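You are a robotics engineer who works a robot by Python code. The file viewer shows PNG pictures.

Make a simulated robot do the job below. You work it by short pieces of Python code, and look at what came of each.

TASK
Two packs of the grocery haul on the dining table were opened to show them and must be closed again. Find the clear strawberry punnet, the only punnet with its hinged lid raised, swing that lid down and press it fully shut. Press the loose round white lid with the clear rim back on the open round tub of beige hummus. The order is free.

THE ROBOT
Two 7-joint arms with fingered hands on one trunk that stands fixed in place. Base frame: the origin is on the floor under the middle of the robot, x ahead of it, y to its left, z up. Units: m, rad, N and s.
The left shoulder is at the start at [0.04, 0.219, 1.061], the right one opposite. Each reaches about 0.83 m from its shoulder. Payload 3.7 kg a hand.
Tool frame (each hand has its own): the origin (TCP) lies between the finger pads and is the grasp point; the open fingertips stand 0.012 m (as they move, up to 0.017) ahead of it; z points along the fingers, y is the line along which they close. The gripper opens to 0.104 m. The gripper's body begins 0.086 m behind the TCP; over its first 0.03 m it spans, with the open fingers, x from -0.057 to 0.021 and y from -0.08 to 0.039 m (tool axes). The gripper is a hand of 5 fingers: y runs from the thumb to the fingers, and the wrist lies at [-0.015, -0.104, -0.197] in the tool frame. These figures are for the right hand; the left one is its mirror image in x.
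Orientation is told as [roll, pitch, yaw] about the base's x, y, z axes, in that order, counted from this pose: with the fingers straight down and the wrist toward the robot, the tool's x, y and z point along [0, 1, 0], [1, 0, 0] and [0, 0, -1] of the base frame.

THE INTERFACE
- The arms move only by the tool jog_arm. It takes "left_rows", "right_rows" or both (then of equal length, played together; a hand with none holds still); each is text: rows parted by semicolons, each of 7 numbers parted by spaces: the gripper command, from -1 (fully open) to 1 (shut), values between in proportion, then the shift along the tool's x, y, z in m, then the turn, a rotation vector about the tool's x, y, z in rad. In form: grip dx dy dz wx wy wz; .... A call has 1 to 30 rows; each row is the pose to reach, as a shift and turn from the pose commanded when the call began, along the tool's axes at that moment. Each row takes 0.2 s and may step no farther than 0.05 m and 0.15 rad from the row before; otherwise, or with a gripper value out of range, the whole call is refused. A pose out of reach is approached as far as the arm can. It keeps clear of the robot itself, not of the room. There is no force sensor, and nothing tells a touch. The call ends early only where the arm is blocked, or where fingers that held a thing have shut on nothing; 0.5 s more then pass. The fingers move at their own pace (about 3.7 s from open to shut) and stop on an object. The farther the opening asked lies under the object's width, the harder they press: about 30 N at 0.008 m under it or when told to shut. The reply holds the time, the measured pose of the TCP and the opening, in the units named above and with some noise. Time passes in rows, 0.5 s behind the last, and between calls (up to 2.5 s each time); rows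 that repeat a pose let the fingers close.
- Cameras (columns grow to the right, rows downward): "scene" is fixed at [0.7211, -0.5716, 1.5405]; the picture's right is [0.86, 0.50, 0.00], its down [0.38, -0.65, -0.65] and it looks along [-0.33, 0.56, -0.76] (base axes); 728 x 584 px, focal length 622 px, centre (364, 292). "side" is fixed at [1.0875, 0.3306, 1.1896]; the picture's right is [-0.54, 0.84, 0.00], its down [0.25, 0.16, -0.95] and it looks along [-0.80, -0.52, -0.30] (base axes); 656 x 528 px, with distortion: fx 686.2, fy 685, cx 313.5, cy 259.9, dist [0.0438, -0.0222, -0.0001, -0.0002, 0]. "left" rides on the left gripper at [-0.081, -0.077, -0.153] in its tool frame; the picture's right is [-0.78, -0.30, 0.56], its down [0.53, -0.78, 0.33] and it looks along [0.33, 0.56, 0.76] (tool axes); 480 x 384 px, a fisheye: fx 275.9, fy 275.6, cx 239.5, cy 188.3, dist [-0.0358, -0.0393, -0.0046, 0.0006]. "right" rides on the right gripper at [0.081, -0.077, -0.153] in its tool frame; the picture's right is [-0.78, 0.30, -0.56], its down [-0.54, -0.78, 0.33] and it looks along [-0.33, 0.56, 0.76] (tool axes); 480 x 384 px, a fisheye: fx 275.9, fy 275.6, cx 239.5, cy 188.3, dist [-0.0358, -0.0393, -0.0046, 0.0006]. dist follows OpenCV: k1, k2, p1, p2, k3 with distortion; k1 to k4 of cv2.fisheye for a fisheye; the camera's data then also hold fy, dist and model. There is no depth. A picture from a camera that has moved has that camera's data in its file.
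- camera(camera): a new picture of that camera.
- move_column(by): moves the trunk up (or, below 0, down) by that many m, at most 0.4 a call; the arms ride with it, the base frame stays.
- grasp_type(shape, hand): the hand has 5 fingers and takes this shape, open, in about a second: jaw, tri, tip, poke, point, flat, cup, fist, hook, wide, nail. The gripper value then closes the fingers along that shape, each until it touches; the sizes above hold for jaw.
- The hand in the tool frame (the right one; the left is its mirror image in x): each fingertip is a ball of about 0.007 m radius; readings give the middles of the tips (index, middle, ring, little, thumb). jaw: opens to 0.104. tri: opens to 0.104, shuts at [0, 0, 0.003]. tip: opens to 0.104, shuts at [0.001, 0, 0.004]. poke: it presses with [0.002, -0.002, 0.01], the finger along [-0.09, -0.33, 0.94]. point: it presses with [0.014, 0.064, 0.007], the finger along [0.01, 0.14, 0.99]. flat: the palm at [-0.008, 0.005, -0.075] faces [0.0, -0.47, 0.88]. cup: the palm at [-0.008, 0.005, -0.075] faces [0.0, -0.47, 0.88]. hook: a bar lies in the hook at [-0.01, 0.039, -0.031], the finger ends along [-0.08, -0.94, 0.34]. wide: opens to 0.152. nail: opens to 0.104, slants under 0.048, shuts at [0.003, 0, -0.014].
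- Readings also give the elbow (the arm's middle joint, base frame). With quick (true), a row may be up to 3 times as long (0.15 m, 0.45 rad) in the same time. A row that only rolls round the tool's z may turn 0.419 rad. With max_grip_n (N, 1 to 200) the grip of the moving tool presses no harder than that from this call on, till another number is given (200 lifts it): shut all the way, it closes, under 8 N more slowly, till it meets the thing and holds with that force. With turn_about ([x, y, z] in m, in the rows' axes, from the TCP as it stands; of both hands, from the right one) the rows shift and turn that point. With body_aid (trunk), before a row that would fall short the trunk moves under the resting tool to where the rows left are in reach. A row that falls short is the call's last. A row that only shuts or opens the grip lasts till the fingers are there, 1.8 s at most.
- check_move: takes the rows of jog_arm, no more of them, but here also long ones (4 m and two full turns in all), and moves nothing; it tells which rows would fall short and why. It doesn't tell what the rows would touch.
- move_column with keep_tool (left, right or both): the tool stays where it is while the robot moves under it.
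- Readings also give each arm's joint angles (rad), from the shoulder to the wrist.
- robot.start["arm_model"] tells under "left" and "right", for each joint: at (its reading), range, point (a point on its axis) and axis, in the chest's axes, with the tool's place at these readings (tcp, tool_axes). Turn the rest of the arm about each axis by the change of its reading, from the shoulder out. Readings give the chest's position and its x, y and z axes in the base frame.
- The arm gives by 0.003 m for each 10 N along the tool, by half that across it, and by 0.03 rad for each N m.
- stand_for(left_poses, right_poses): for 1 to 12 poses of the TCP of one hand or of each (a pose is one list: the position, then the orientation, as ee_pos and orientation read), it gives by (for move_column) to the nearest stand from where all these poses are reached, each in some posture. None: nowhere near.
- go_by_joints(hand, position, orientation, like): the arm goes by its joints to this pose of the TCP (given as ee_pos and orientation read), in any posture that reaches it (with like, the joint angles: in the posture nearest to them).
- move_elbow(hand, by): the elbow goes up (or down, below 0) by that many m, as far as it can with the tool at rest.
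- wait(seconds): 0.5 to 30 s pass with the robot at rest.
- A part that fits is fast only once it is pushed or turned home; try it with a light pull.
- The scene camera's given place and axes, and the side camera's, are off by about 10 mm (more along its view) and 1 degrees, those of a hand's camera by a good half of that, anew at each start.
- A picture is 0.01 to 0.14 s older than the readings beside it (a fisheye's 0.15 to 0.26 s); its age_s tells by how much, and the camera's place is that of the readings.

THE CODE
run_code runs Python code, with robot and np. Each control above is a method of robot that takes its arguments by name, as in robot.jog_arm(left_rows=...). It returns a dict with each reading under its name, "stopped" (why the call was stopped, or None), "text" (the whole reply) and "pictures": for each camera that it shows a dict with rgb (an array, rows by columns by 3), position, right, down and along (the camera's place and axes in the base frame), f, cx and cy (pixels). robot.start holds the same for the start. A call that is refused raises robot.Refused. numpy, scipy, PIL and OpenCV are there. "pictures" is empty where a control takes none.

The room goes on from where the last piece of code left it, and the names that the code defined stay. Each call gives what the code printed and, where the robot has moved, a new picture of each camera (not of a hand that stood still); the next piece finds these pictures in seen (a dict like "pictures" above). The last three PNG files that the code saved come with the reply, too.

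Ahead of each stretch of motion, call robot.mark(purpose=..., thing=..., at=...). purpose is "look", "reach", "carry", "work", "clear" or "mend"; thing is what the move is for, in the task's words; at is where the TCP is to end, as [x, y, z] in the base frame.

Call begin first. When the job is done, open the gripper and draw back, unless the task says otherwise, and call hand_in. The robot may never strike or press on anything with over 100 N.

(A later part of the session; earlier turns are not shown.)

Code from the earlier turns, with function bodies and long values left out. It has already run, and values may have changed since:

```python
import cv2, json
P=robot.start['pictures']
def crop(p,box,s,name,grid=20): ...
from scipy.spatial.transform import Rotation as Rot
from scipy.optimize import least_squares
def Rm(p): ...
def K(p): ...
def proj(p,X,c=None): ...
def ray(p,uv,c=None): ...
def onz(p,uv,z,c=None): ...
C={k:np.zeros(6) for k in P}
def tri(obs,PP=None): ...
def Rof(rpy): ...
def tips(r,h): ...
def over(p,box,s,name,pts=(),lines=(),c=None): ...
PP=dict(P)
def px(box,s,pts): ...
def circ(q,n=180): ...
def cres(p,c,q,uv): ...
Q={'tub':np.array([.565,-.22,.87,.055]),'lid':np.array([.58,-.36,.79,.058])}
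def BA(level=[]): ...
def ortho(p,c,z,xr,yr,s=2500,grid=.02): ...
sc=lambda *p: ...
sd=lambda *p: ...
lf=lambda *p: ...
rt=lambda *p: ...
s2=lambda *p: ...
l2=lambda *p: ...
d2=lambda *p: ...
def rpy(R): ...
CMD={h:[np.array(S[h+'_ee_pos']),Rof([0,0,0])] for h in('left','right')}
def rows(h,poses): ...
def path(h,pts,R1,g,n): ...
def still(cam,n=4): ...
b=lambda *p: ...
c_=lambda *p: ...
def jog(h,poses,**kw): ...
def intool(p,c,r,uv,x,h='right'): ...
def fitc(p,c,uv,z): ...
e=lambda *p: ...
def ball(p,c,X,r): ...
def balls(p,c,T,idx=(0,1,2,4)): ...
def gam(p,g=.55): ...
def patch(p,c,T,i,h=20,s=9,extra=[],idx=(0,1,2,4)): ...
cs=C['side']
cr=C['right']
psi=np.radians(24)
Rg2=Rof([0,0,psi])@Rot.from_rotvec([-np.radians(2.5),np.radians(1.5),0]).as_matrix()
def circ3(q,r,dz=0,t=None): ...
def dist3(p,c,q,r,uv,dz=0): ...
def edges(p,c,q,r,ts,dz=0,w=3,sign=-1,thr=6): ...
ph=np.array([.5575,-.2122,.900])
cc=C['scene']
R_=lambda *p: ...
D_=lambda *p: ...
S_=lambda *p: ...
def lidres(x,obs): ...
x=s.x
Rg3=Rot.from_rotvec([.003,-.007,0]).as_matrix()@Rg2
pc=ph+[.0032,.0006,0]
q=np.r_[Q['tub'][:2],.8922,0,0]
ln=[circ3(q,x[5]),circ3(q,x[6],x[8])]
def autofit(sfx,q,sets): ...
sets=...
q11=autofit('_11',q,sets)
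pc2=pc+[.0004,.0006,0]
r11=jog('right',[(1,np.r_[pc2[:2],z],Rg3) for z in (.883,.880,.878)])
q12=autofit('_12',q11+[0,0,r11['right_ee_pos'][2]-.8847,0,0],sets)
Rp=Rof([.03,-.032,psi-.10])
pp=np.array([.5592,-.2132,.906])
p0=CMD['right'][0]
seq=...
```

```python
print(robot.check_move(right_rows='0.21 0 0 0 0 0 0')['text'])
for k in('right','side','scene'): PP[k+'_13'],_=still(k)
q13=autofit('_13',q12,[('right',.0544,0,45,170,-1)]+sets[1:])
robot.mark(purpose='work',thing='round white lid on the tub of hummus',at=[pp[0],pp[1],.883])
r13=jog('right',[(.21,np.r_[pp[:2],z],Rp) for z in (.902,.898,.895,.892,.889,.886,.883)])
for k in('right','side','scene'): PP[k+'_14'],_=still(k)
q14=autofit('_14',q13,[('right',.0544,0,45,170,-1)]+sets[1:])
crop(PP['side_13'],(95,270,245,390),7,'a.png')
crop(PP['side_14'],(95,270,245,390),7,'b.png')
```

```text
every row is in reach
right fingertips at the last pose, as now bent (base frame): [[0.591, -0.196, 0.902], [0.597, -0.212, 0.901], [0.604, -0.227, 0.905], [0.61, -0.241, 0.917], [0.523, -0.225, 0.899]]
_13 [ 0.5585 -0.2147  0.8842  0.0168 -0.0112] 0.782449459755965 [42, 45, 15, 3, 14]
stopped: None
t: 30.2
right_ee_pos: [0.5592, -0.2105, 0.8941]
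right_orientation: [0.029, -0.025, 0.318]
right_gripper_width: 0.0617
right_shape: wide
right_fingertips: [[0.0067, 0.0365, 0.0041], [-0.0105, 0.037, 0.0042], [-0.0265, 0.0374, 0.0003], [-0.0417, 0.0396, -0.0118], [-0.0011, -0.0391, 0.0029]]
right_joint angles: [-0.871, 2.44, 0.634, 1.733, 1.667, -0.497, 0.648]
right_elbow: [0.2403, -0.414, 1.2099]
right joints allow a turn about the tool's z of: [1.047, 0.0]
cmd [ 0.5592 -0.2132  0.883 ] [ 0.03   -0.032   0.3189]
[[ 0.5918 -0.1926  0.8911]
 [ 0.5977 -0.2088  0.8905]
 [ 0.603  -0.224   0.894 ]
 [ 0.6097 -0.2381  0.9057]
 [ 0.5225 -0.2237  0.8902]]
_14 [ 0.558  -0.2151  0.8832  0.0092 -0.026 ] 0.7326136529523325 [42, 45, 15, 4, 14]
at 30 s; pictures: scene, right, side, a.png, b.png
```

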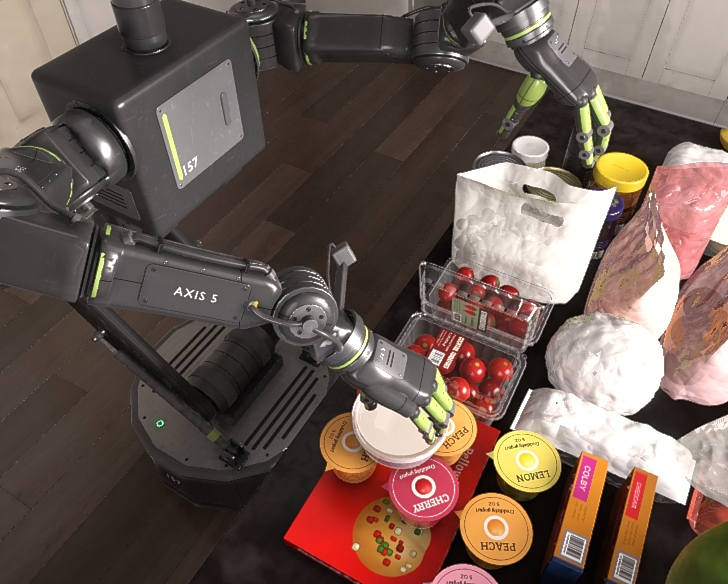

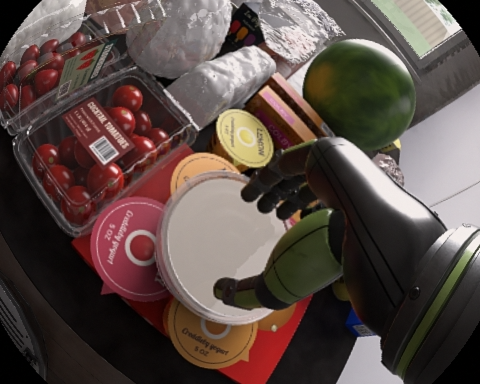

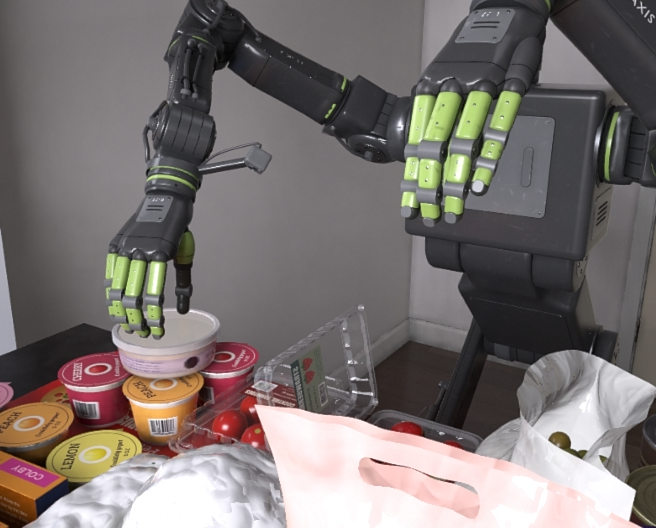

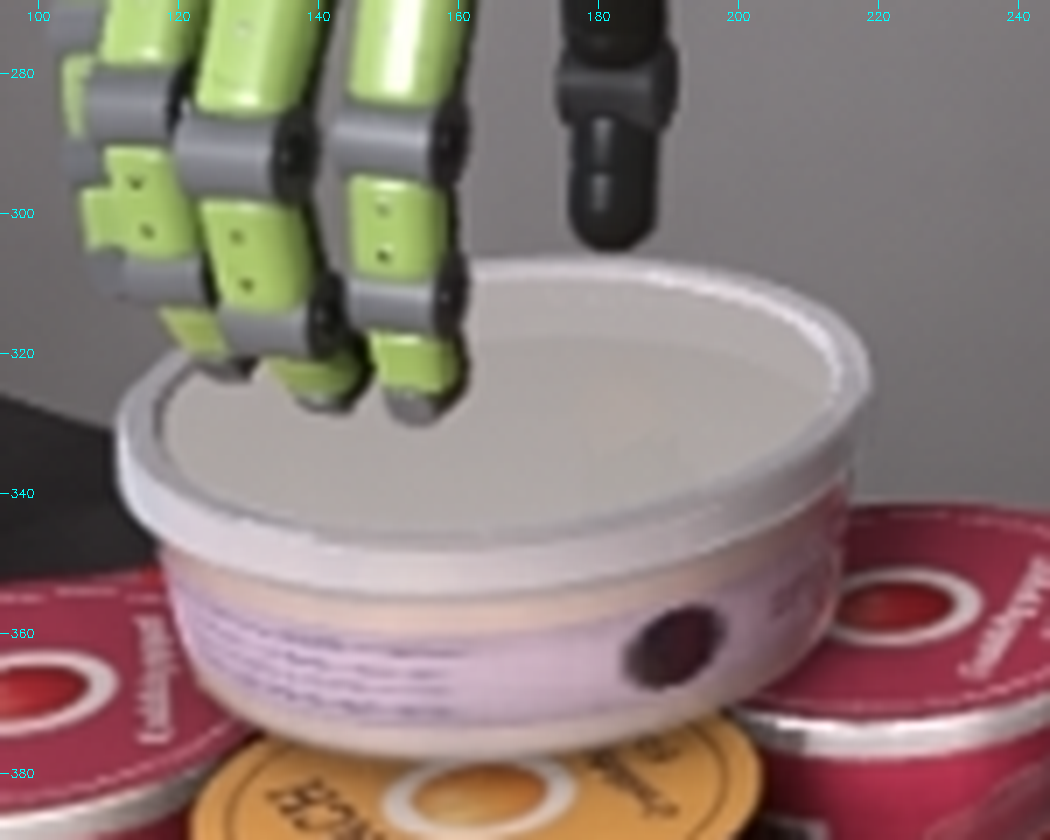

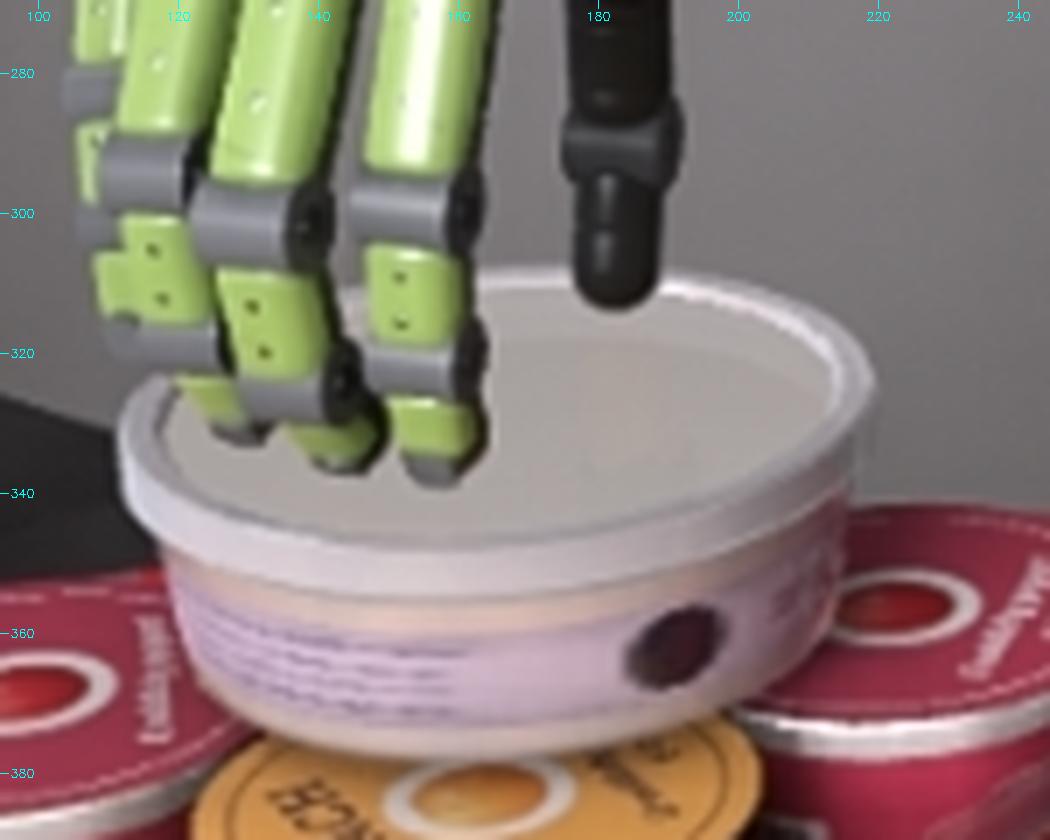

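```python
Rq=Rof([.026,-.04,psi-.10])
pq=np.array([.5602,-.2115,.8785])
robot.mark(purpose='work',thing='round white lid on the tub of hummus (light test pull)',at=pq.tolist())
pu=np.r_[pq[:2],.901]
r14=jog('right',[(.21,np.r_[pp[:2],.891],Rp),(.21,np.r_[pp[:2],.899],Rp),(.21,pu,Rq),(-.74,pu,Rq)])
```

```text
stopped: None
t: 31.7
right_ee_pos: [0.5597, -0.2103, 0.9005]
right_orientation: [0.022, -0.044, 0.318]
right_gripper_width: 0.1327
right_shape: wide
right_fingertips: [[0.0055, 0.0718, -0.0064], [-0.011, 0.073, -0.0054], [-0.0275, 0.0729, -0.0077], [-0.0428, 0.0685, -0.0278], [-0.0002, -0.074, -0.0064]]
right_joint angles: [-0.845, 2.435, 0.623, 1.758, 1.627, -0.489, 0.688]
right_elbow: [0.2364, -0.4158, 1.2147]
right joints allow a turn about the tool's z of: [1.047, 0.0]
cmd [ 0.5602 -0.2115  0.901 ] [ 0.026  -0.04    0.3189]
[[ 0.6259 -0.1829  0.9102]
 [ 0.6322 -0.1981  0.9089]
 [ 0.6372 -0.2139  0.9108]
 [ 0.6372 -0.2305  0.9303]
 [ 0.4893 -0.2338  0.9036]]
at 32 s; pictures: scene, right, side
```

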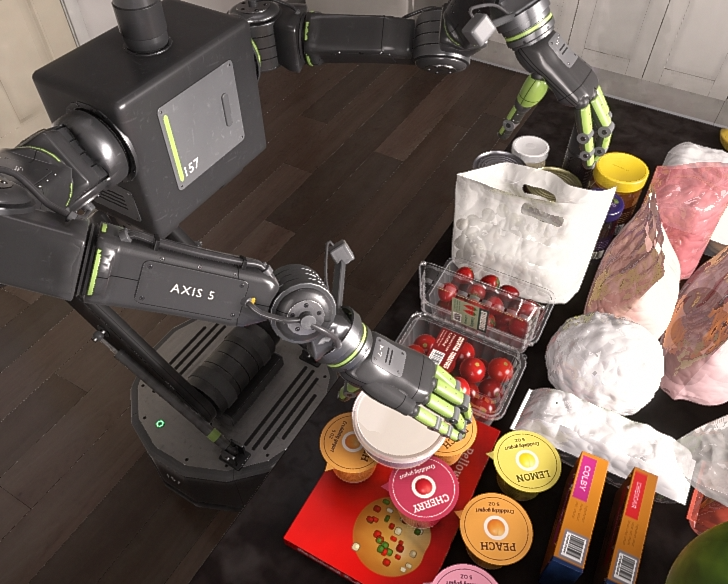

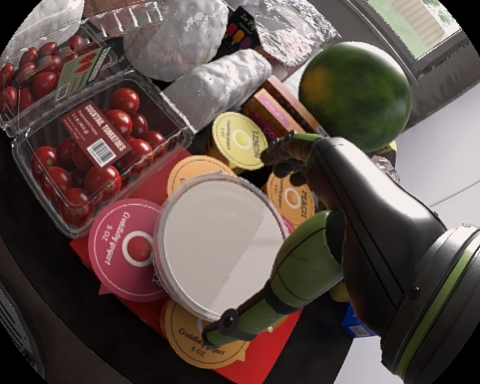

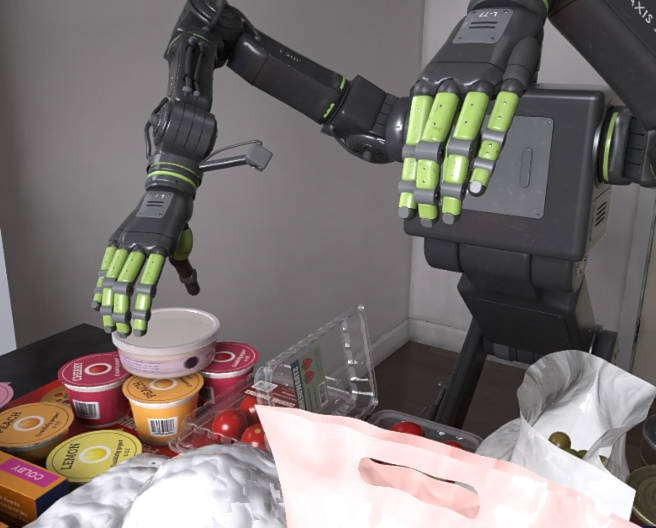

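```python
print(robot.check_move(right_rows='-0.74 0 0 0 0 0 0')['text'])
for k in('right','side','scene'): PP[k+'_15'],_=still(k)
q15=autofit('_15',q13,[('right',.0544,0,45,170,-1)]+sets[1:])
crop(PP['side_15'],(95,270,245,390),7,'a.png')
```

```text
every row is in reach
right fingertips at the last pose, as now bent (base frame): [[0.627, -0.184, 0.909], [0.633, -0.199, 0.907], [0.638, -0.215, 0.91], [0.639, -0.232, 0.929], [0.49, -0.236, 0.903]]
_15 [ 0.5583 -0.2143  0.8829  0.0218 -0.0113] 0.9490211033357688 [42, 45, 15, 6, 14]
at 32 s; pictures: scene, side, a.png
```

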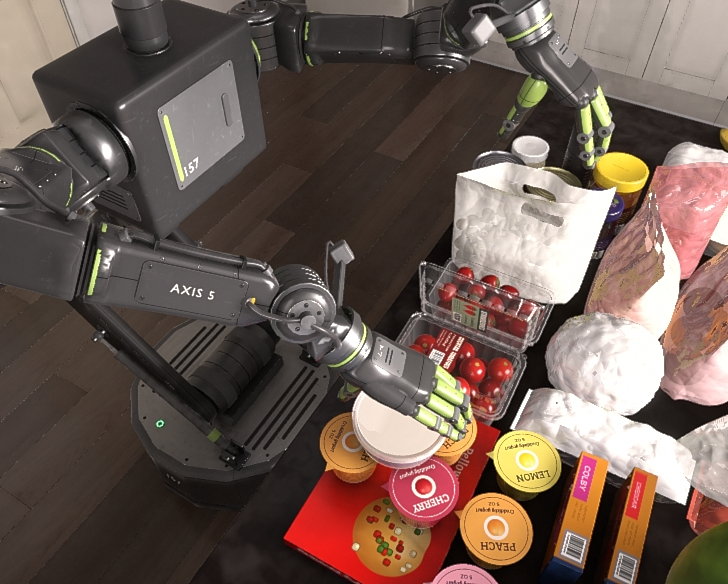

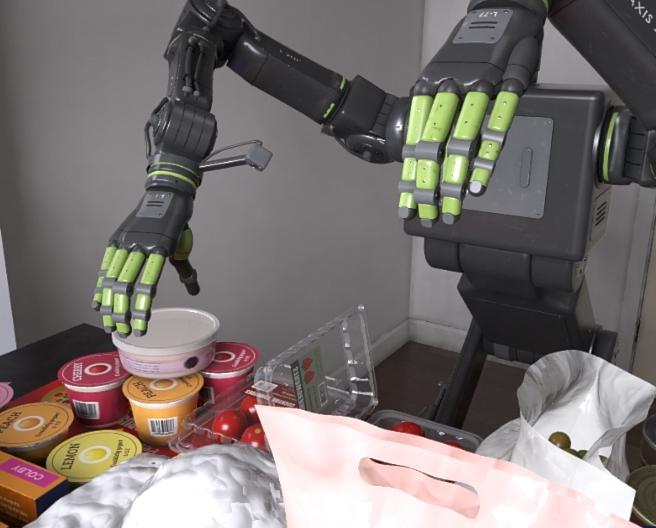

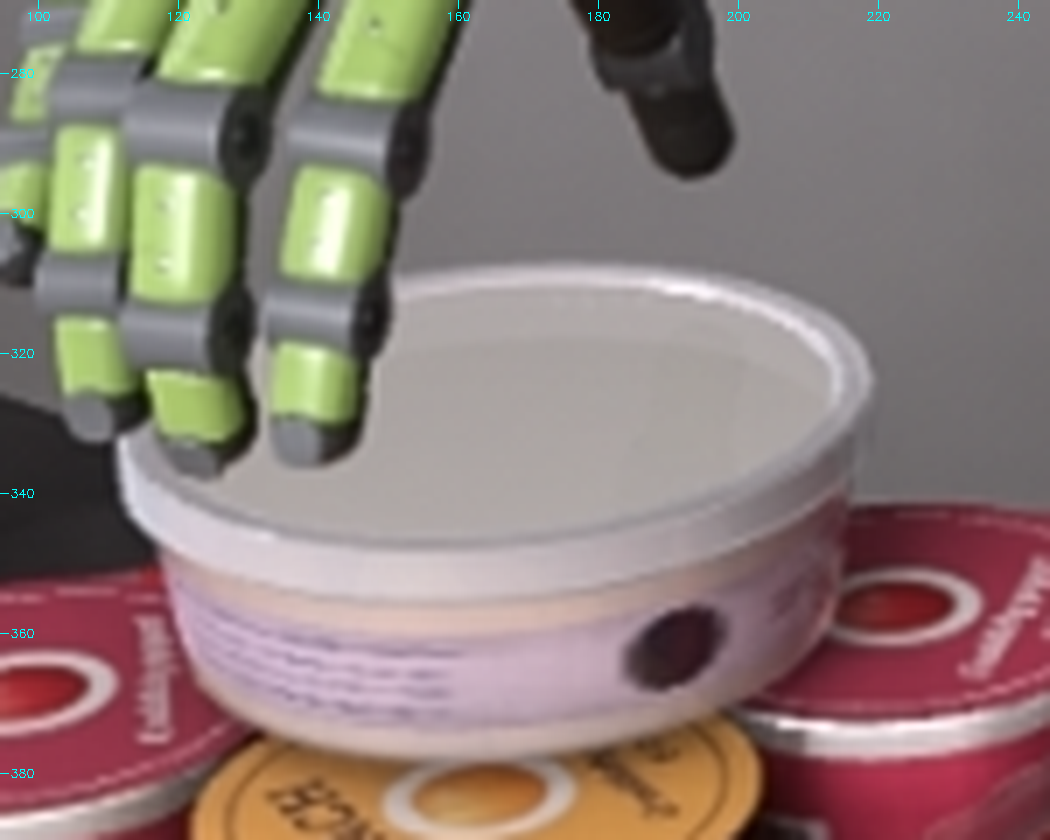

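```python
pq=np.array([.5590,-.2113,.877])
robot.mark(purpose='work',thing='round white lid on the tub of hummus (light test pull)',at=(pq+[0,0,.005]).tolist())
r15=jog('right',[(-.74,pq+[0,0,.014],Rq),(-.74,pq+[0,0,.004],Rq),(-.74,pq,Rq),(1,pq,Rq)],max_grip_n=6)
PP['side_16'],_=still('side')
r16=jog('right',[(1,pq+[0,0,.003],Rq),(1,pq+[0,0,.006],Rq)])
for k in('right','side','scene'): PP[k+'_17'],_=still(k)
def shift(a,b,box):
    A=cv2.cvtColor(a['rgb'],cv2.COLOR_RGB2GRAY).astype(np.float32); B=cv2.cvtColor(b['rgb'],cv2.COLOR_RGB2GRAY).astype(np.float32)
    x0,y0,x1,y1=box; m=9; u=8
    T=cv2.resize(A[y0:y1,x0:x1],None,fx=u,fy=u,interpolation=cv2.INTER_CUBIC); I=cv2.resize(B[y0-m:y1+m,x0-m:x1+m],None,fx=u,fy=u,interpolation=cv2.INTER_CUBIC)
    r=cv2.matchTemplate(I,T,cv2.TM_CCOEFF_NORMED); _,v,_,l=cv2.minMaxLoc(r); return np.array(l)/u-m,round(v,3)
for k in('side_13','side_16','side_17'):
    print(k,'tub label',shift(PP['side_15'],PP[k],(181,355,201,370)),'lid',shift(PP['side_15'],PP[k],(197,304,223,328)))
crop(PP['side_16'],(95,270,245,390),7,'a.png');crop(PP['side_17'],(95,270,245,390),7,'b.png')
```

```text
stopped: None
t: 33.9
right_ee_pos: [0.5592, -0.2135, 0.8761]
right_orientation: [0.022, -0.044, 0.318]
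right_gripper_width: 0.1194
right_shape: wide
right_fingertips: [[0.0055, 0.066, -0.0006], [-0.0101, 0.0647, 0.001], [-0.0281, 0.0612, -0.0006], [-0.043, 0.0577, -0.0188], [0.0005, -0.0658, -0.0032]]
right_joint angles: [-0.881, 2.447, 0.592, 1.766, 1.532, -0.435, 0.773]
right_elbow: [0.2448, -0.4155, 1.2067]
right joints allow a turn about the tool's z of: [1.047, 0.0]
cmd [ 0.559  -0.2113  0.877 ] [ 0.026  -0.04    0.3189]
[[ 0.6201 -0.1877  0.8797]
 [ 0.6238 -0.2028  0.8777]
 [ 0.6261 -0.2211  0.8788]
 [ 0.6268 -0.2369  0.8965]
 [ 0.4965 -0.2337  0.8764]]
stopped: None
t: 34.7
right_ee_pos: [0.5589, -0.2117, 0.8804]
right_orientation: [0.022, -0.039, 0.318]
right_gripper_width: 0.12
right_shape: wide
right_fingertips: [[0.0067, 0.0649, -0.0009], [-0.0109, 0.0635, 0.0007], [-0.0288, 0.0604, -0.0014], [-0.043, 0.0577, -0.0188], [0.0004, -0.067, -0.0025]]
right_joint angles: [-0.871, 2.443, 0.597, 1.766, 1.555, -0.447, 0.756]
right_elbow: [0.2437, -0.416, 1.208]
right joints allow a turn about the tool's z of: [1.047, 0.0]
cmd [ 0.559  -0.2113  0.883 ] [ 0.026  -0.04    0.3189]
[[ 0.6184 -0.1851  0.884 ]
 [ 0.6226 -0.2022  0.8819]
 [ 0.6252 -0.2202  0.8835]
 [ 0.6266 -0.2351  0.9005]
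 [ 0.4951 -0.2323  0.8803]]
side_13 tub label (array([-0.125, -0.125]), 0.999) lid (array([-0.125, -0.875]), 0.996)
side_16 tub label (array([ 0.125, -0.125]), 0.999) lid (array([1.  , 0.25]), 0.949)
side_17 tub label (array([-0.25, -3.  ]), 0.996) lid (array([ 0.875, -2.75 ]), 0.947)
at 35 s; pictures: scene, right, side, a.png, b.png
```

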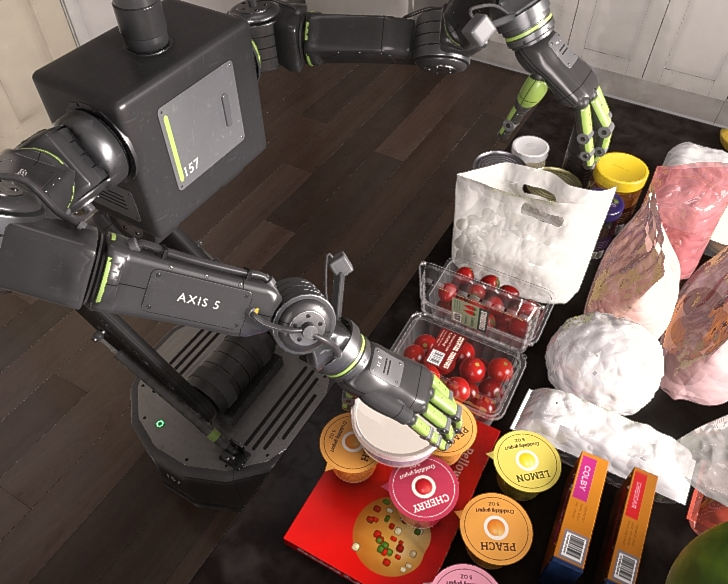

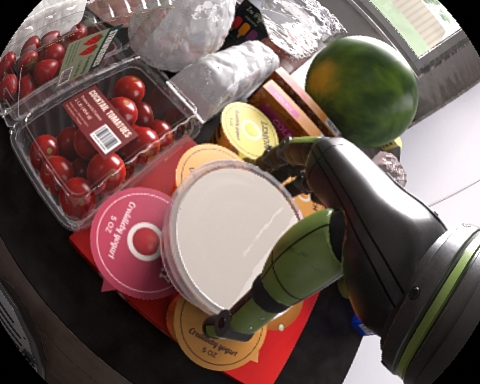

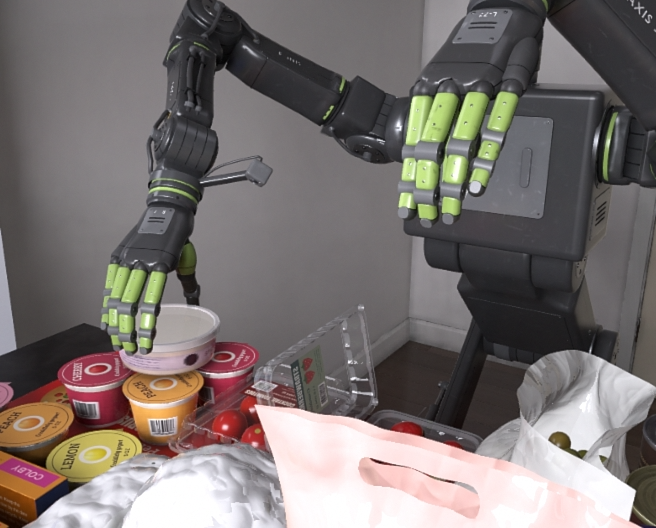

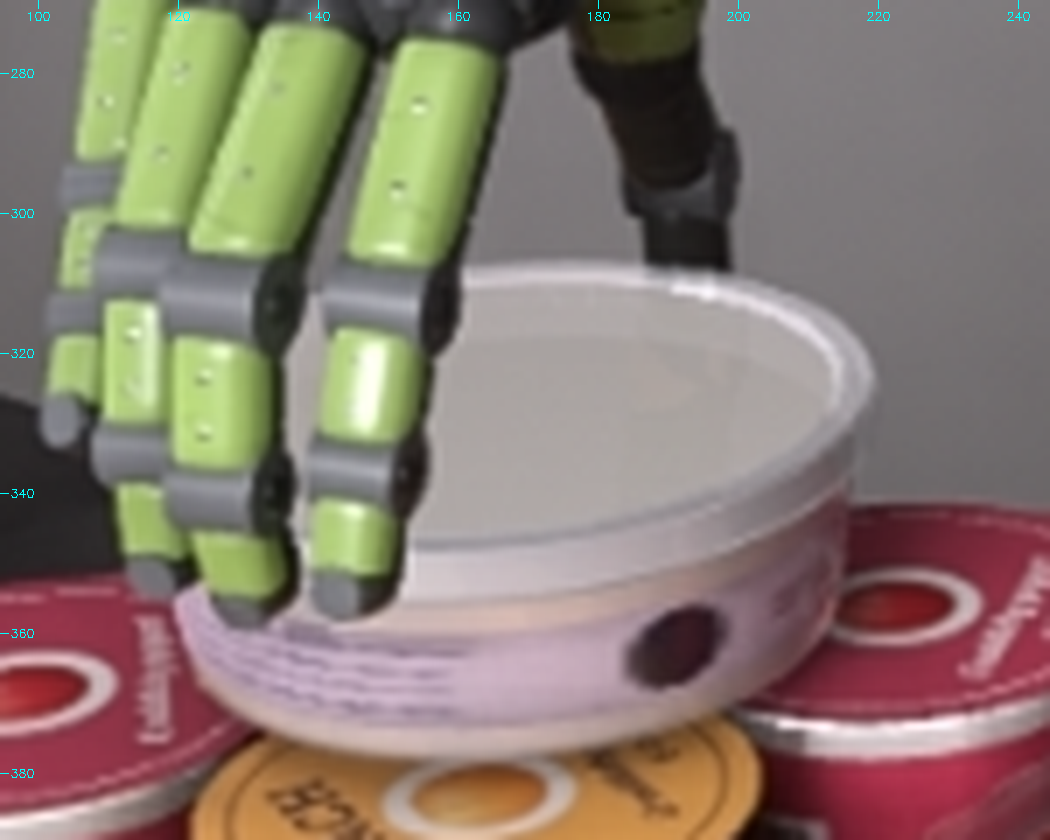

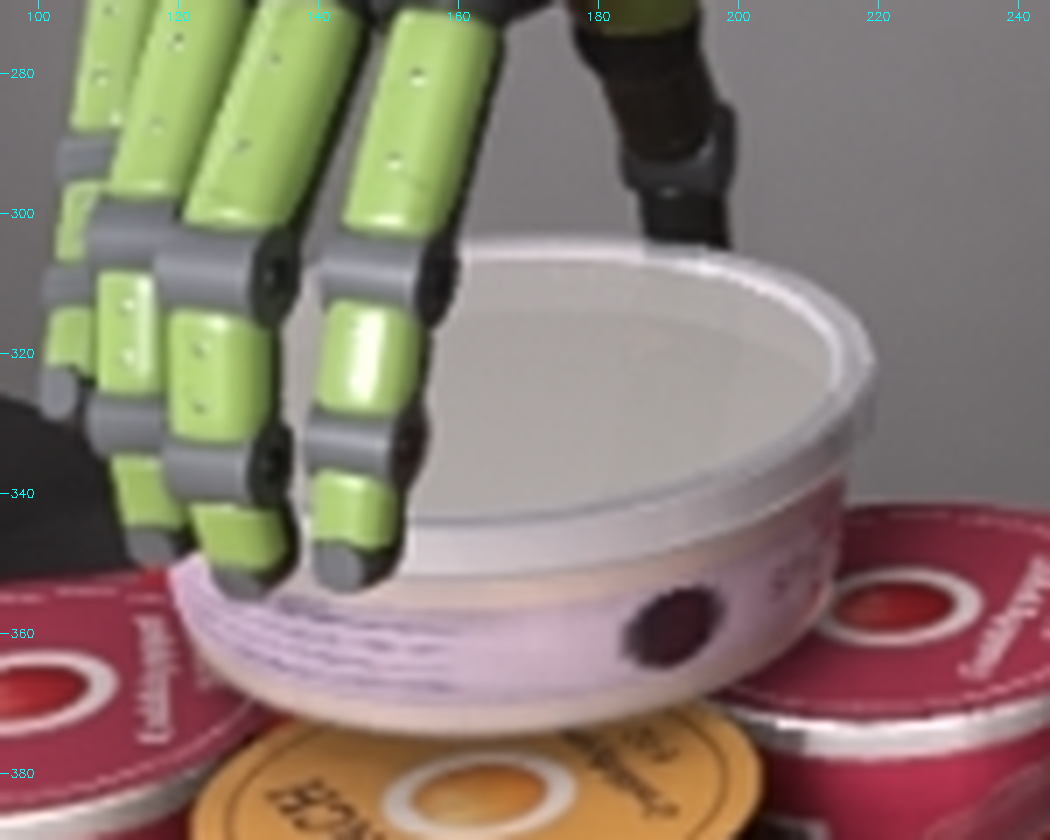

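```python
robot.mark(purpose='clear',thing='closed tub of hummus',at=[.559,-.208,.908])
r17=jog('right',[(1,pq+[0,0,.003],Rq),(1,pq+[0,0,.0003],Rq),(-.76,pq+[0,0,.0003],Rq),(-.76,pq+[0,0,.0003],Rq),(-.76,pq+[0,0,.007],Rq),(-.76,pq+[0,0,.02],Rq),(-.76,pq+[0,.003,.031],Rq)])
for k in('right','side','scene','left'): PP[k+'_18'],_=still(k)
print('tub label',shift(PP['side_15'],PP['side_18'],(181,355,201,370)),'lid',shift(PP['side_15'],PP['side_18'],(197,304,223,328)))
ya=np.radians(2.0); H=np.array([.565,.0243,.810]); ax=np.array([np.cos(ya),np.sin(ya),0]); ay=np.array([-np.sin(ya),np.cos(ya),0]); az=np.array([0,0,1.])
def LP(th,a,r,h): return H+a*ax+r*(np.cos(th)*ay+np.sin(th)*az)+h*(-np.sin(th)*ay+np.cos(th)*az)
def rect(th,a,r0,r1,h): return np.array([LP(th,u,v,h) for (u0,v0),(u1,v1) in zip([(-a,r0),(a,r0),(a,r1),(-a,r1)],[(a,r0),(a,r1),(-a,r1),(-a,r0)]) for u,v in zip(np.linspace(u0,u1,12),np.linspace(v0,v1,12))])
t0=np.radians(101)
ln=[rect(0,.094,0,.123,0),rect(t0,.094,0,.123,0),rect(t0,.08,.014,.109,.0236)]
over(PP['scene_18'],(370,230,570,430),5,'a.png',lines=ln,c=cc)
over(PP['left_18'],(295,130,480,350),5,'b.png',lines=ln,c=C['left'])
over(PP['side_18'],(150,280,510,480),3,'c.png',lines=ln,c=cs);
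```

```text
stopped: None
t: 37.2
right_ee_pos: [0.5587, -0.207, 0.9078]
right_orientation: [0.023, -0.043, 0.317]
right_gripper_width: 0.1333
right_shape: wide
right_fingertips: [[0.0063, 0.0737, -0.0059], [-0.0108, 0.074, -0.0052], [-0.0269, 0.0751, -0.009], [-0.0425, 0.0697, -0.0301], [-0.0002, -0.0741, -0.0072]]
right_joint angles: [-0.829, 2.44, 0.628, 1.763, 1.642, -0.503, 0.686]
right_elbow: [0.2349, -0.4143, 1.2187]
right joints allow a turn about the tool's z of: [1.047, -1.222]
cmd [ 0.559  -0.2083  0.908 ] [ 0.026  -0.04    0.3189]
[[ 0.6265 -0.1783  0.917 ]
 [ 0.6321 -0.1944  0.9159]
 [ 0.6381 -0.2095  0.9194]
 [ 0.6371 -0.2267  0.9399]
 [ 0.4882 -0.2305  0.9118]]
tub label (array([ 0.625, -0.625]), 0.997) lid (array([ 0.125, -0.375]), 0.995)
at 37 s; pictures: scene, right, side, a.png, b.png, c.png
```

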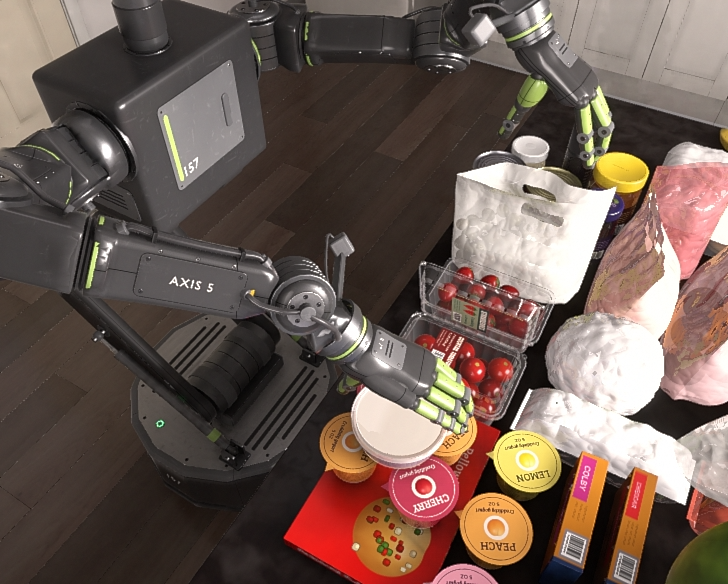

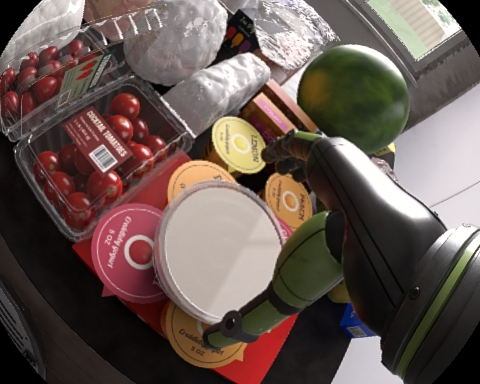

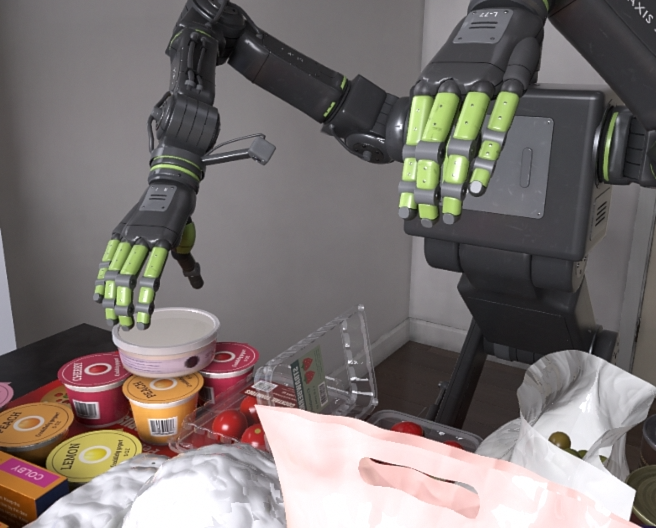

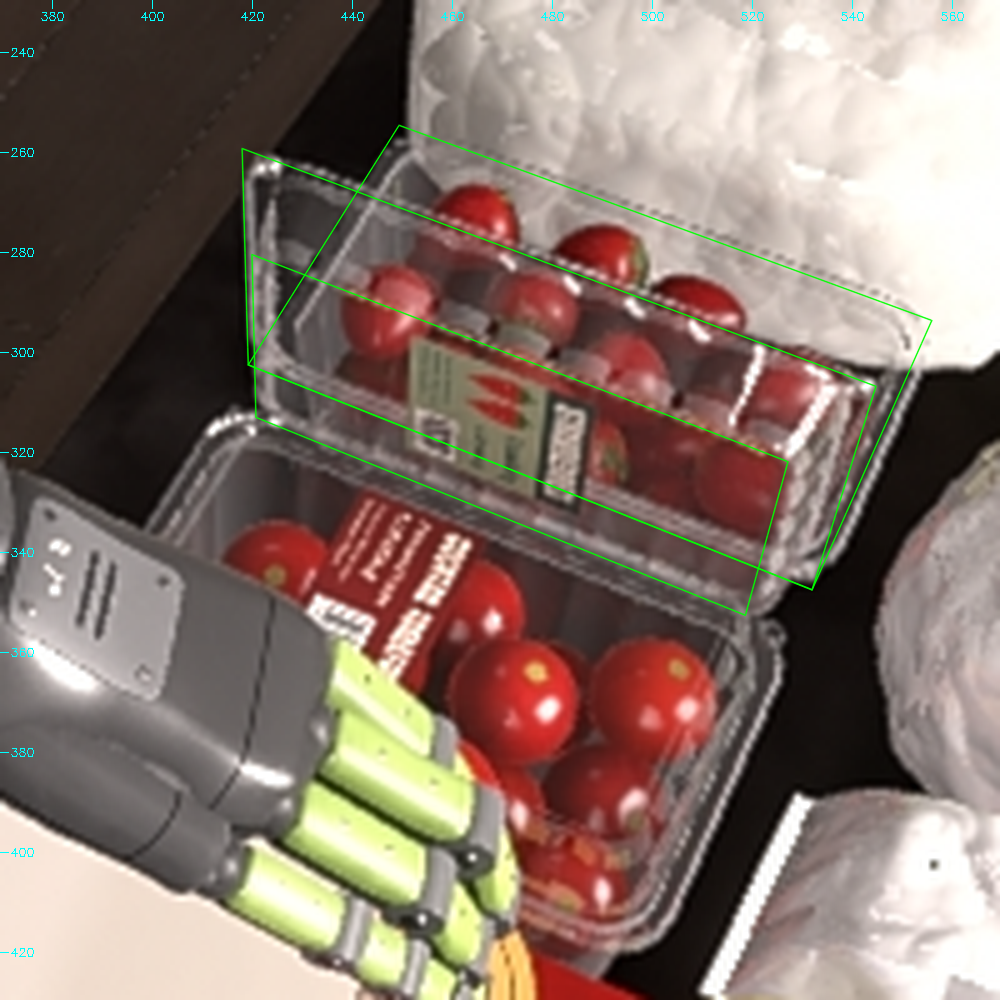

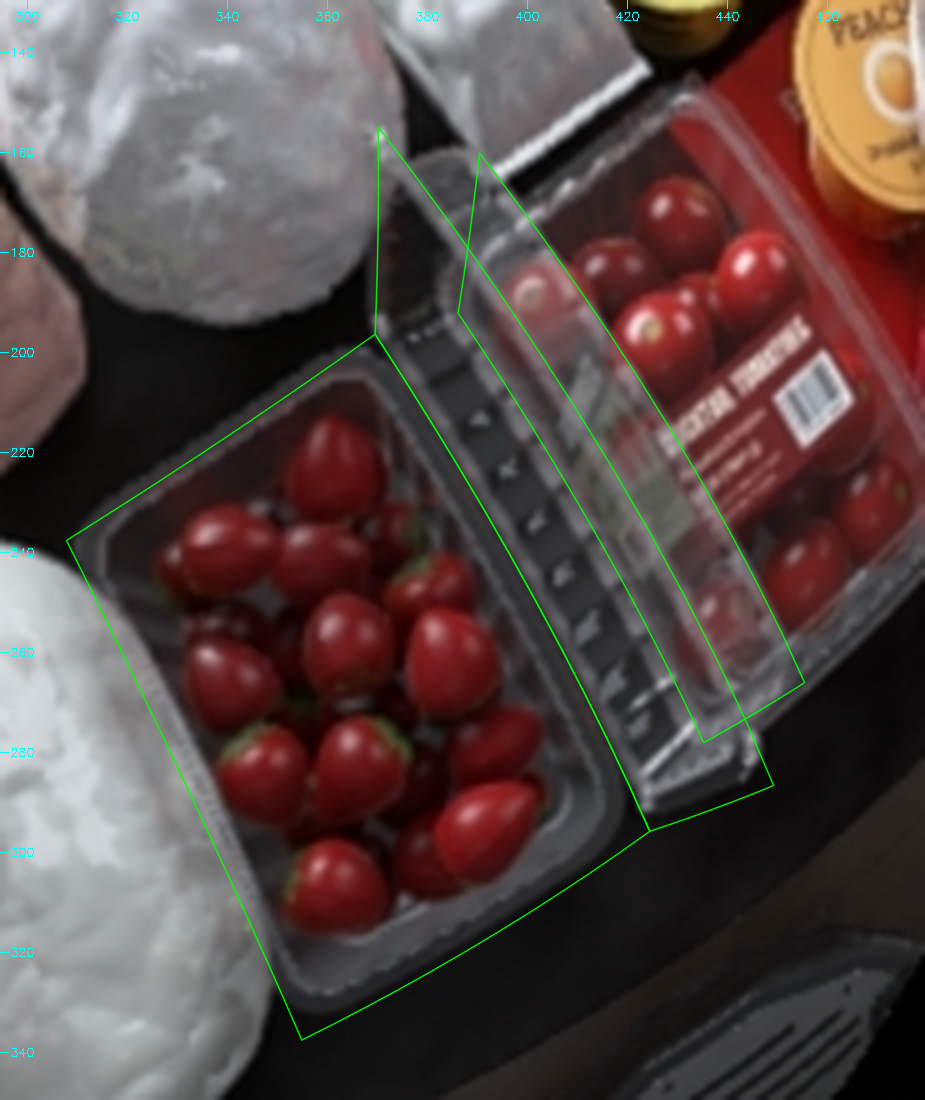

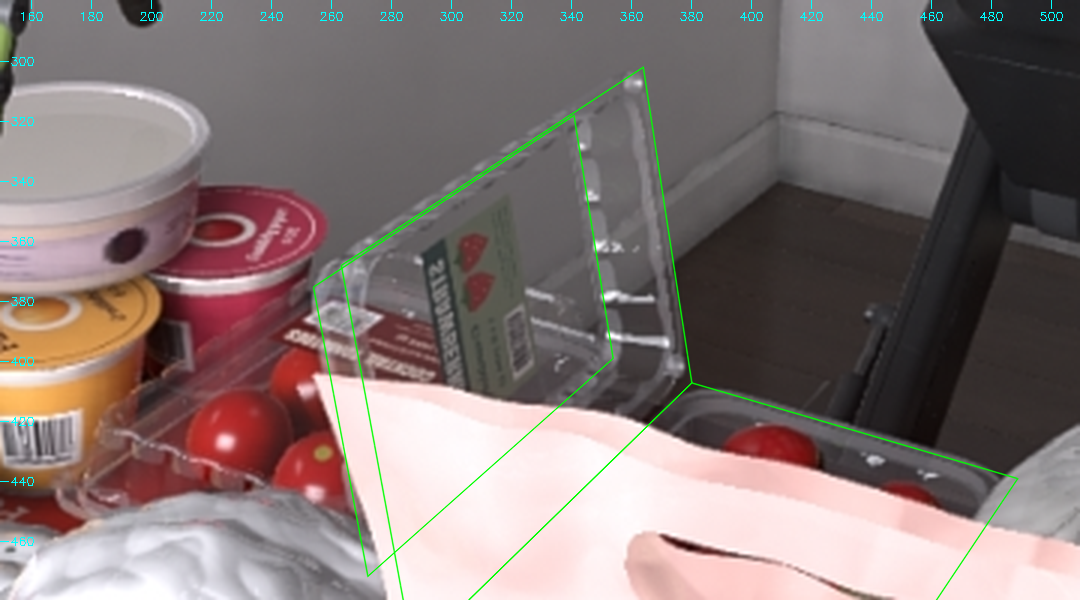

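```python
Rs=Rof([.03,-.022,np.radians(10)]); It=np.array([.0067,.0365,.005]); G=.21
def TP(deg,r=.095,h=.0306): return LP(np.radians(deg),.028,r,h)-Rs@It
pa=TP(101,.092,.050)
app=path('right',[[.558,-.16,.916],[.557,-.10,.903],pa],Rs,G,10)
sw=[(G,TP(101,.093,.036),Rs)]+[(G,TP(d),Rs) for d in (97,90,82,74,66,58,50,42,34,26,19,13,8)]
for g,p,R in app+sw: print(p, p+R@[.081,-.077,-.153])
print(TP(0))
print(robot.check_move(right_rows=rows('right',app+sw+[(G,TP(0),Rs),(G,TP(0)-[0,0,.015],Rs)]))['text'])
```

```text
[ 0.5588 -0.2     0.9105] [ 0.4562 -0.1522  1.0625]
[ 0.5585 -0.187   0.9135] [ 0.4568 -0.1379  1.0656]
[ 0.5582 -0.1703  0.9156] [ 0.4575 -0.1196  1.0679]
[ 0.5578 -0.1513  0.9155] [ 0.4584 -0.0988  1.068 ]
[ 0.5574 -0.1312  0.9113] [ 0.4594 -0.0769  1.0641]
[ 0.5571 -0.1111  0.9056] [ 0.4605 -0.0549  1.0586]
[ 0.5571 -0.0922  0.9015] [ 0.4619 -0.0343  1.0547]
[ 0.5582 -0.0756  0.8984] [ 0.4642 -0.0162  1.0518]
[ 0.5595 -0.0626  0.8961] [ 0.4665 -0.0021  1.0497]
[ 0.5605 -0.0544  0.8948] [0.468  0.0068 1.0484]
[ 0.56   -0.0409  0.8984] [0.4675 0.0204 1.052 ]
[ 0.5596 -0.0297  0.9046] [0.4672 0.0315 1.0582]
[ 0.5592 -0.0184  0.909 ] [0.4668 0.0429 1.0626]
[ 0.5587 -0.0049  0.9123] [0.4663 0.0564 1.066 ]
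[0.5582 0.009  0.9137] [0.4658 0.0702 1.0674]
[0.5578 0.0229 0.9132] [0.4653 0.0841 1.0669]
[0.5573 0.0366 0.9108] [0.4648 0.0978 1.0644]
[0.5568 0.0498 0.9064] [0.4644 0.111  1.0601]
[0.5564 0.0623 0.9003] [0.4639 0.1235 1.0539]
[0.556  0.0738 0.8925] [0.4635 0.135  1.0461]
[0.5556 0.0841 0.8831] [0.4632 0.1454 1.0368]
[0.5553 0.092  0.8739] [0.4629 0.1532 1.0275]
[0.5551 0.0978 0.8652] [0.4627 0.1591 1.0188]
[0.555  0.1019 0.8575] [0.4626 0.1632 1.0111]
[0.5548 0.1071 0.8446]
right hand would fall short: row 7, 8, 9, 10, 11, 12, 13, 14, 15, 16, 17, 18, 19, 20, 21, 22, 23, 24, 25, 26 (row 7: joint 1, 2 at its end (1 is at the shoulder); short by 0.006 m and 0.0 rad; another posture of the arm reaches the last pose; with body_aid the robot looks for a place from which the rows are in reach)
right fingertips at the last pose, as now bent (base frame): [[0.626, 0.125, 0.836], [0.63, 0.109, 0.834], [0.634, 0.093, 0.838], [0.632, 0.076, 0.858], [0.483, 0.094, 0.833]]
at 37 s; pictures: scene, side
```

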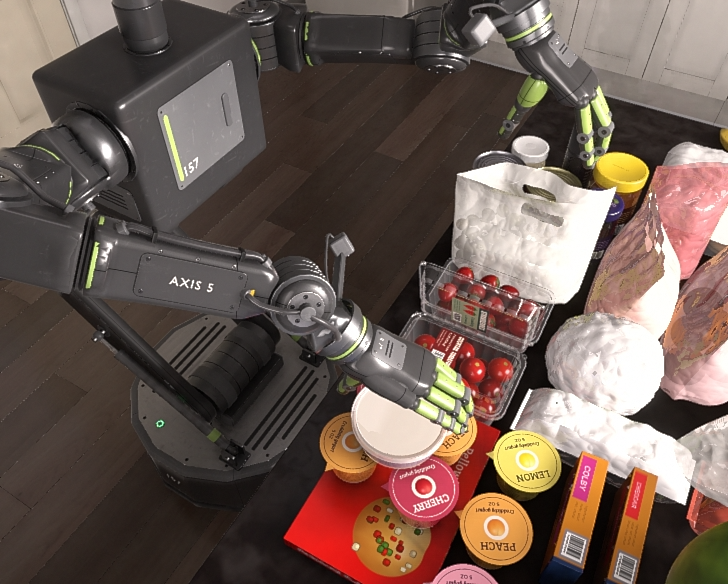

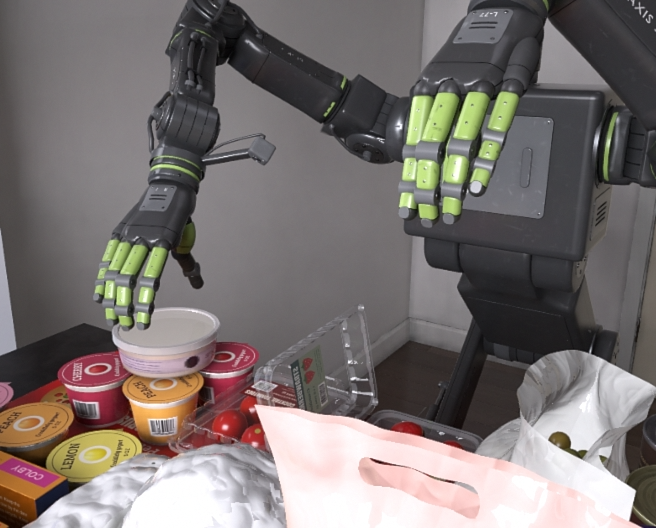

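```python
Rl=Rof([.17,-.02,np.radians(2)]); Il=np.array([-.0067,.0365,.005]); GL=-.15
def TL(y,z): return H+.036*ax+y*ay+z*az-Rl@Il
appL=path('left',[[.575,.02,1.03],[.568,-.072,.955],TL(-.110,.072)],Rl,GL,12)
SW=[(-.095,.072),(-.076,.074),(-.054,.077),(-.030,.079),(-.006,.078),(.017,.075),(.039,.070),(.058,.063),(.074,.055),(.086,.047),(.093,.040)]
swL=[(GL,TL(*a),Rl) for a in SW]
for g,p,R in appL+swL: print(p)
print(robot.check_move(left_rows=rows('left',appL+swL+[(GL,TL(.096,.03),Rl),(GL,TL(.096,.015),Rl)]))['text'])
Rb=Rof([0,-.04,.12]); pb=np.array([.47,-.36,1.02])
back=path('right',[[.545,-.235,.95],pb],Rb,-.76,8)
print(robot.check_move(right_rows=rows('right',back))['text'])
```

```text
[0.5821 0.1176 1.0795]
[0.5808 0.0989 1.0718]
[0.5791 0.0756 1.061 ]
[0.5772 0.0493 1.0473]
[0.5751 0.0216 1.031 ]
[ 0.5727 -0.0095  1.0127]
[ 0.5701 -0.0414  0.9923]
[ 0.5684 -0.0646  0.9703]
[ 0.568  -0.0738  0.9471]
[ 0.568  -0.0777  0.923 ]
[ 0.568  -0.0795  0.9018]
[ 0.568  -0.0799  0.8873]
[ 0.5675 -0.0649  0.8873]
[ 0.5668 -0.0459  0.8893]
[ 0.5661 -0.0239  0.8923]
[0.5652 0.0001 0.8943]
[0.5644 0.024  0.8933]
[0.5636 0.047  0.8903]
[0.5628 0.069  0.8853]
[0.5622 0.088  0.8783]
[0.5616 0.104  0.8703]
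[0.5612 0.116  0.8623]
[0.5609 0.123  0.8553]
every row is in reach
left fingertips at the last pose, as now bent (base frame): [[0.619, 0.124, 0.828], [0.619, 0.141, 0.83], [0.619, 0.157, 0.837], [0.615, 0.168, 0.858], [0.501, 0.125, 0.828]]
every row is in reach
right fingertips at the last pose, as now bent (base frame): [[0.541, -0.345, 1.028], [0.544, -0.362, 1.027], [0.547, -0.378, 1.031], [0.544, -0.394, 1.052], [0.396, -0.369, 1.023]]
at 37 s; pictures: scene, side
```

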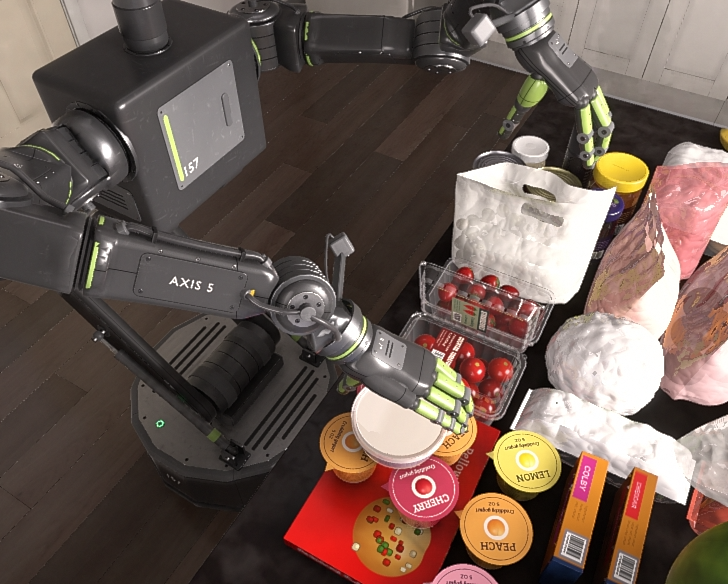

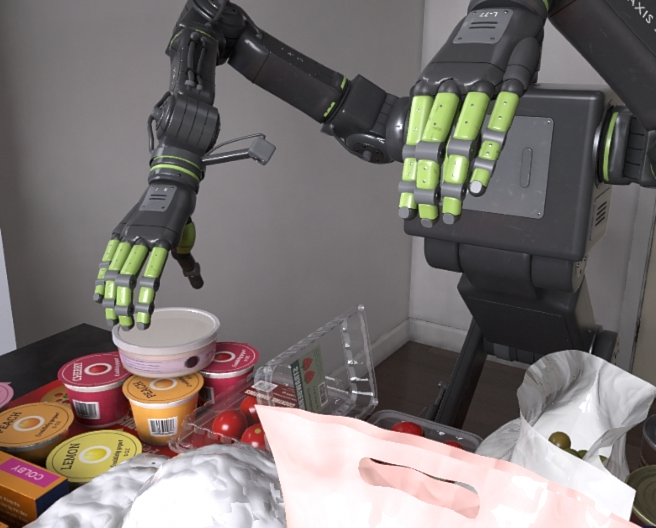

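```python
print(tri(dict(scene=s2(265,370),left=l2(580,718))),tri(dict(scene=s2(135,420),left=l2(652,722))))
t,d=ray(P['side'],d2((142,495),(180,440),(230,398),(280,365),(320,350)),cs)
for xx in(.5,.56,.6): print(t+d*((xx-t[0])/d[:,0])[:,None])
robot.mark(purpose='clear',thing='closed tub of hummus',at=pb.tolist())
r18=jog('right',back,max_grip_n=200)
Rl=Rof([.22,-.02,np.radians(2)])
appL=path('left',[[.575,.02,1.03],[.568,-.072,.955],TL(-.108,.072)],Rl,GL,12)
robot.mark(purpose='reach',thing='raised hinged lid of the clear strawberry punnet',at=appL[-1][1].tolist())
l1=jog('left',appL)
for k in('side','scene','left'): PP[k+'_19'],_=still(k)
crop(PP['side_19'],(150,240,510,480),3,'a.png')
```

```text
(array([0.4826, 0.2252, 0.8502]), {'scene': [-7.7, -0.7], 'left': [-5.3, -6.0]}) (array([0.4581, 0.2095, 0.8261]), {'scene': [0.0, 0.0], 'left': [0.0, 0.0]})
[[0.5    0.142  0.8103]
 [0.5    0.1502 0.8286]
 [0.5    0.1614 0.8439]
 [0.5    0.1724 0.8565]
 [0.5    0.1813 0.8633]]
[[0.56   0.1616 0.8498]
 [0.56   0.1691 0.8662]
 [0.56   0.1791 0.8799]
 [0.56   0.189  0.8912]
 [0.56   0.1969 0.8973]]
[[0.6    0.1747 0.876 ]
 [0.6    0.1816 0.8912]
 [0.6    0.1909 0.9039]
 [0.6    0.2    0.9143]
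 [0.6    0.2073 0.92  ]]
stopped: None
t: 39.2
right_ee_pos: [0.4694, -0.3624, 1.0188]
right_orientation: [0.005, -0.041, 0.122]
right_gripper_width: 0.1333
right_shape: wide
right_fingertips: [[0.0063, 0.0737, -0.0059], [-0.0108, 0.074, -0.0052], [-0.0269, 0.0751, -0.009], [-0.0425, 0.0697, -0.0301], [-0.0002, -0.0741, -0.0072]]
right_joint angles: [-0.253, 1.972, 0.483, 1.888, 1.74, -0.995, 0.429]
right_elbow: [0.0878, -0.505, 1.1862]
right joints allow a turn about the tool's z of: [2.443, -2.269]
cmd [ 0.47 -0.36  1.02] [ 0.   -0.04  0.12]
[[ 0.5415 -0.3472  1.0277]
 [ 0.5439 -0.3642  1.027 ]
 [ 0.5468 -0.3801  1.0307]
 [ 0.5425 -0.3964  1.0515]
 [ 0.3956 -0.3717  1.023 ]]
stopped: None
t: 42.6
left_ee_pos: [0.567, -0.0784, 0.8863]
left_orientation: [0.219, -0.018, 0.036]
left_gripper_width: 0.0589
left_shape: jaw
left_fingertips: [[-0.0065, 0.037, 0.0045], [0.0108, 0.0371, 0.0025], [0.0274, 0.038, 0.0002], [0.0431, 0.0391, -0.0121], [0.0003, -0.037, 0.0029]]
left_joint angles: [1.611, -0.105, -1.552, 1.166, 0.906, -1.597, 1.216]
left_elbow: [0.3533, 0.1671, 1.0737]
left joints allow a turn about the tool's z of: [1.745, -0.524]
cmd [ 0.568  -0.0782  0.8876] [ 0.22   -0.02    0.0349]
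[[ 0.6043 -0.0824  0.8812]
 [ 0.6037 -0.066   0.8869]
 [ 0.6039 -0.0503  0.8927]
 [ 0.6043 -0.0376  0.9082]
 [ 0.53   -0.0788  0.8829]]
at 43 s; pictures: scene, right, left, side, a.png
```

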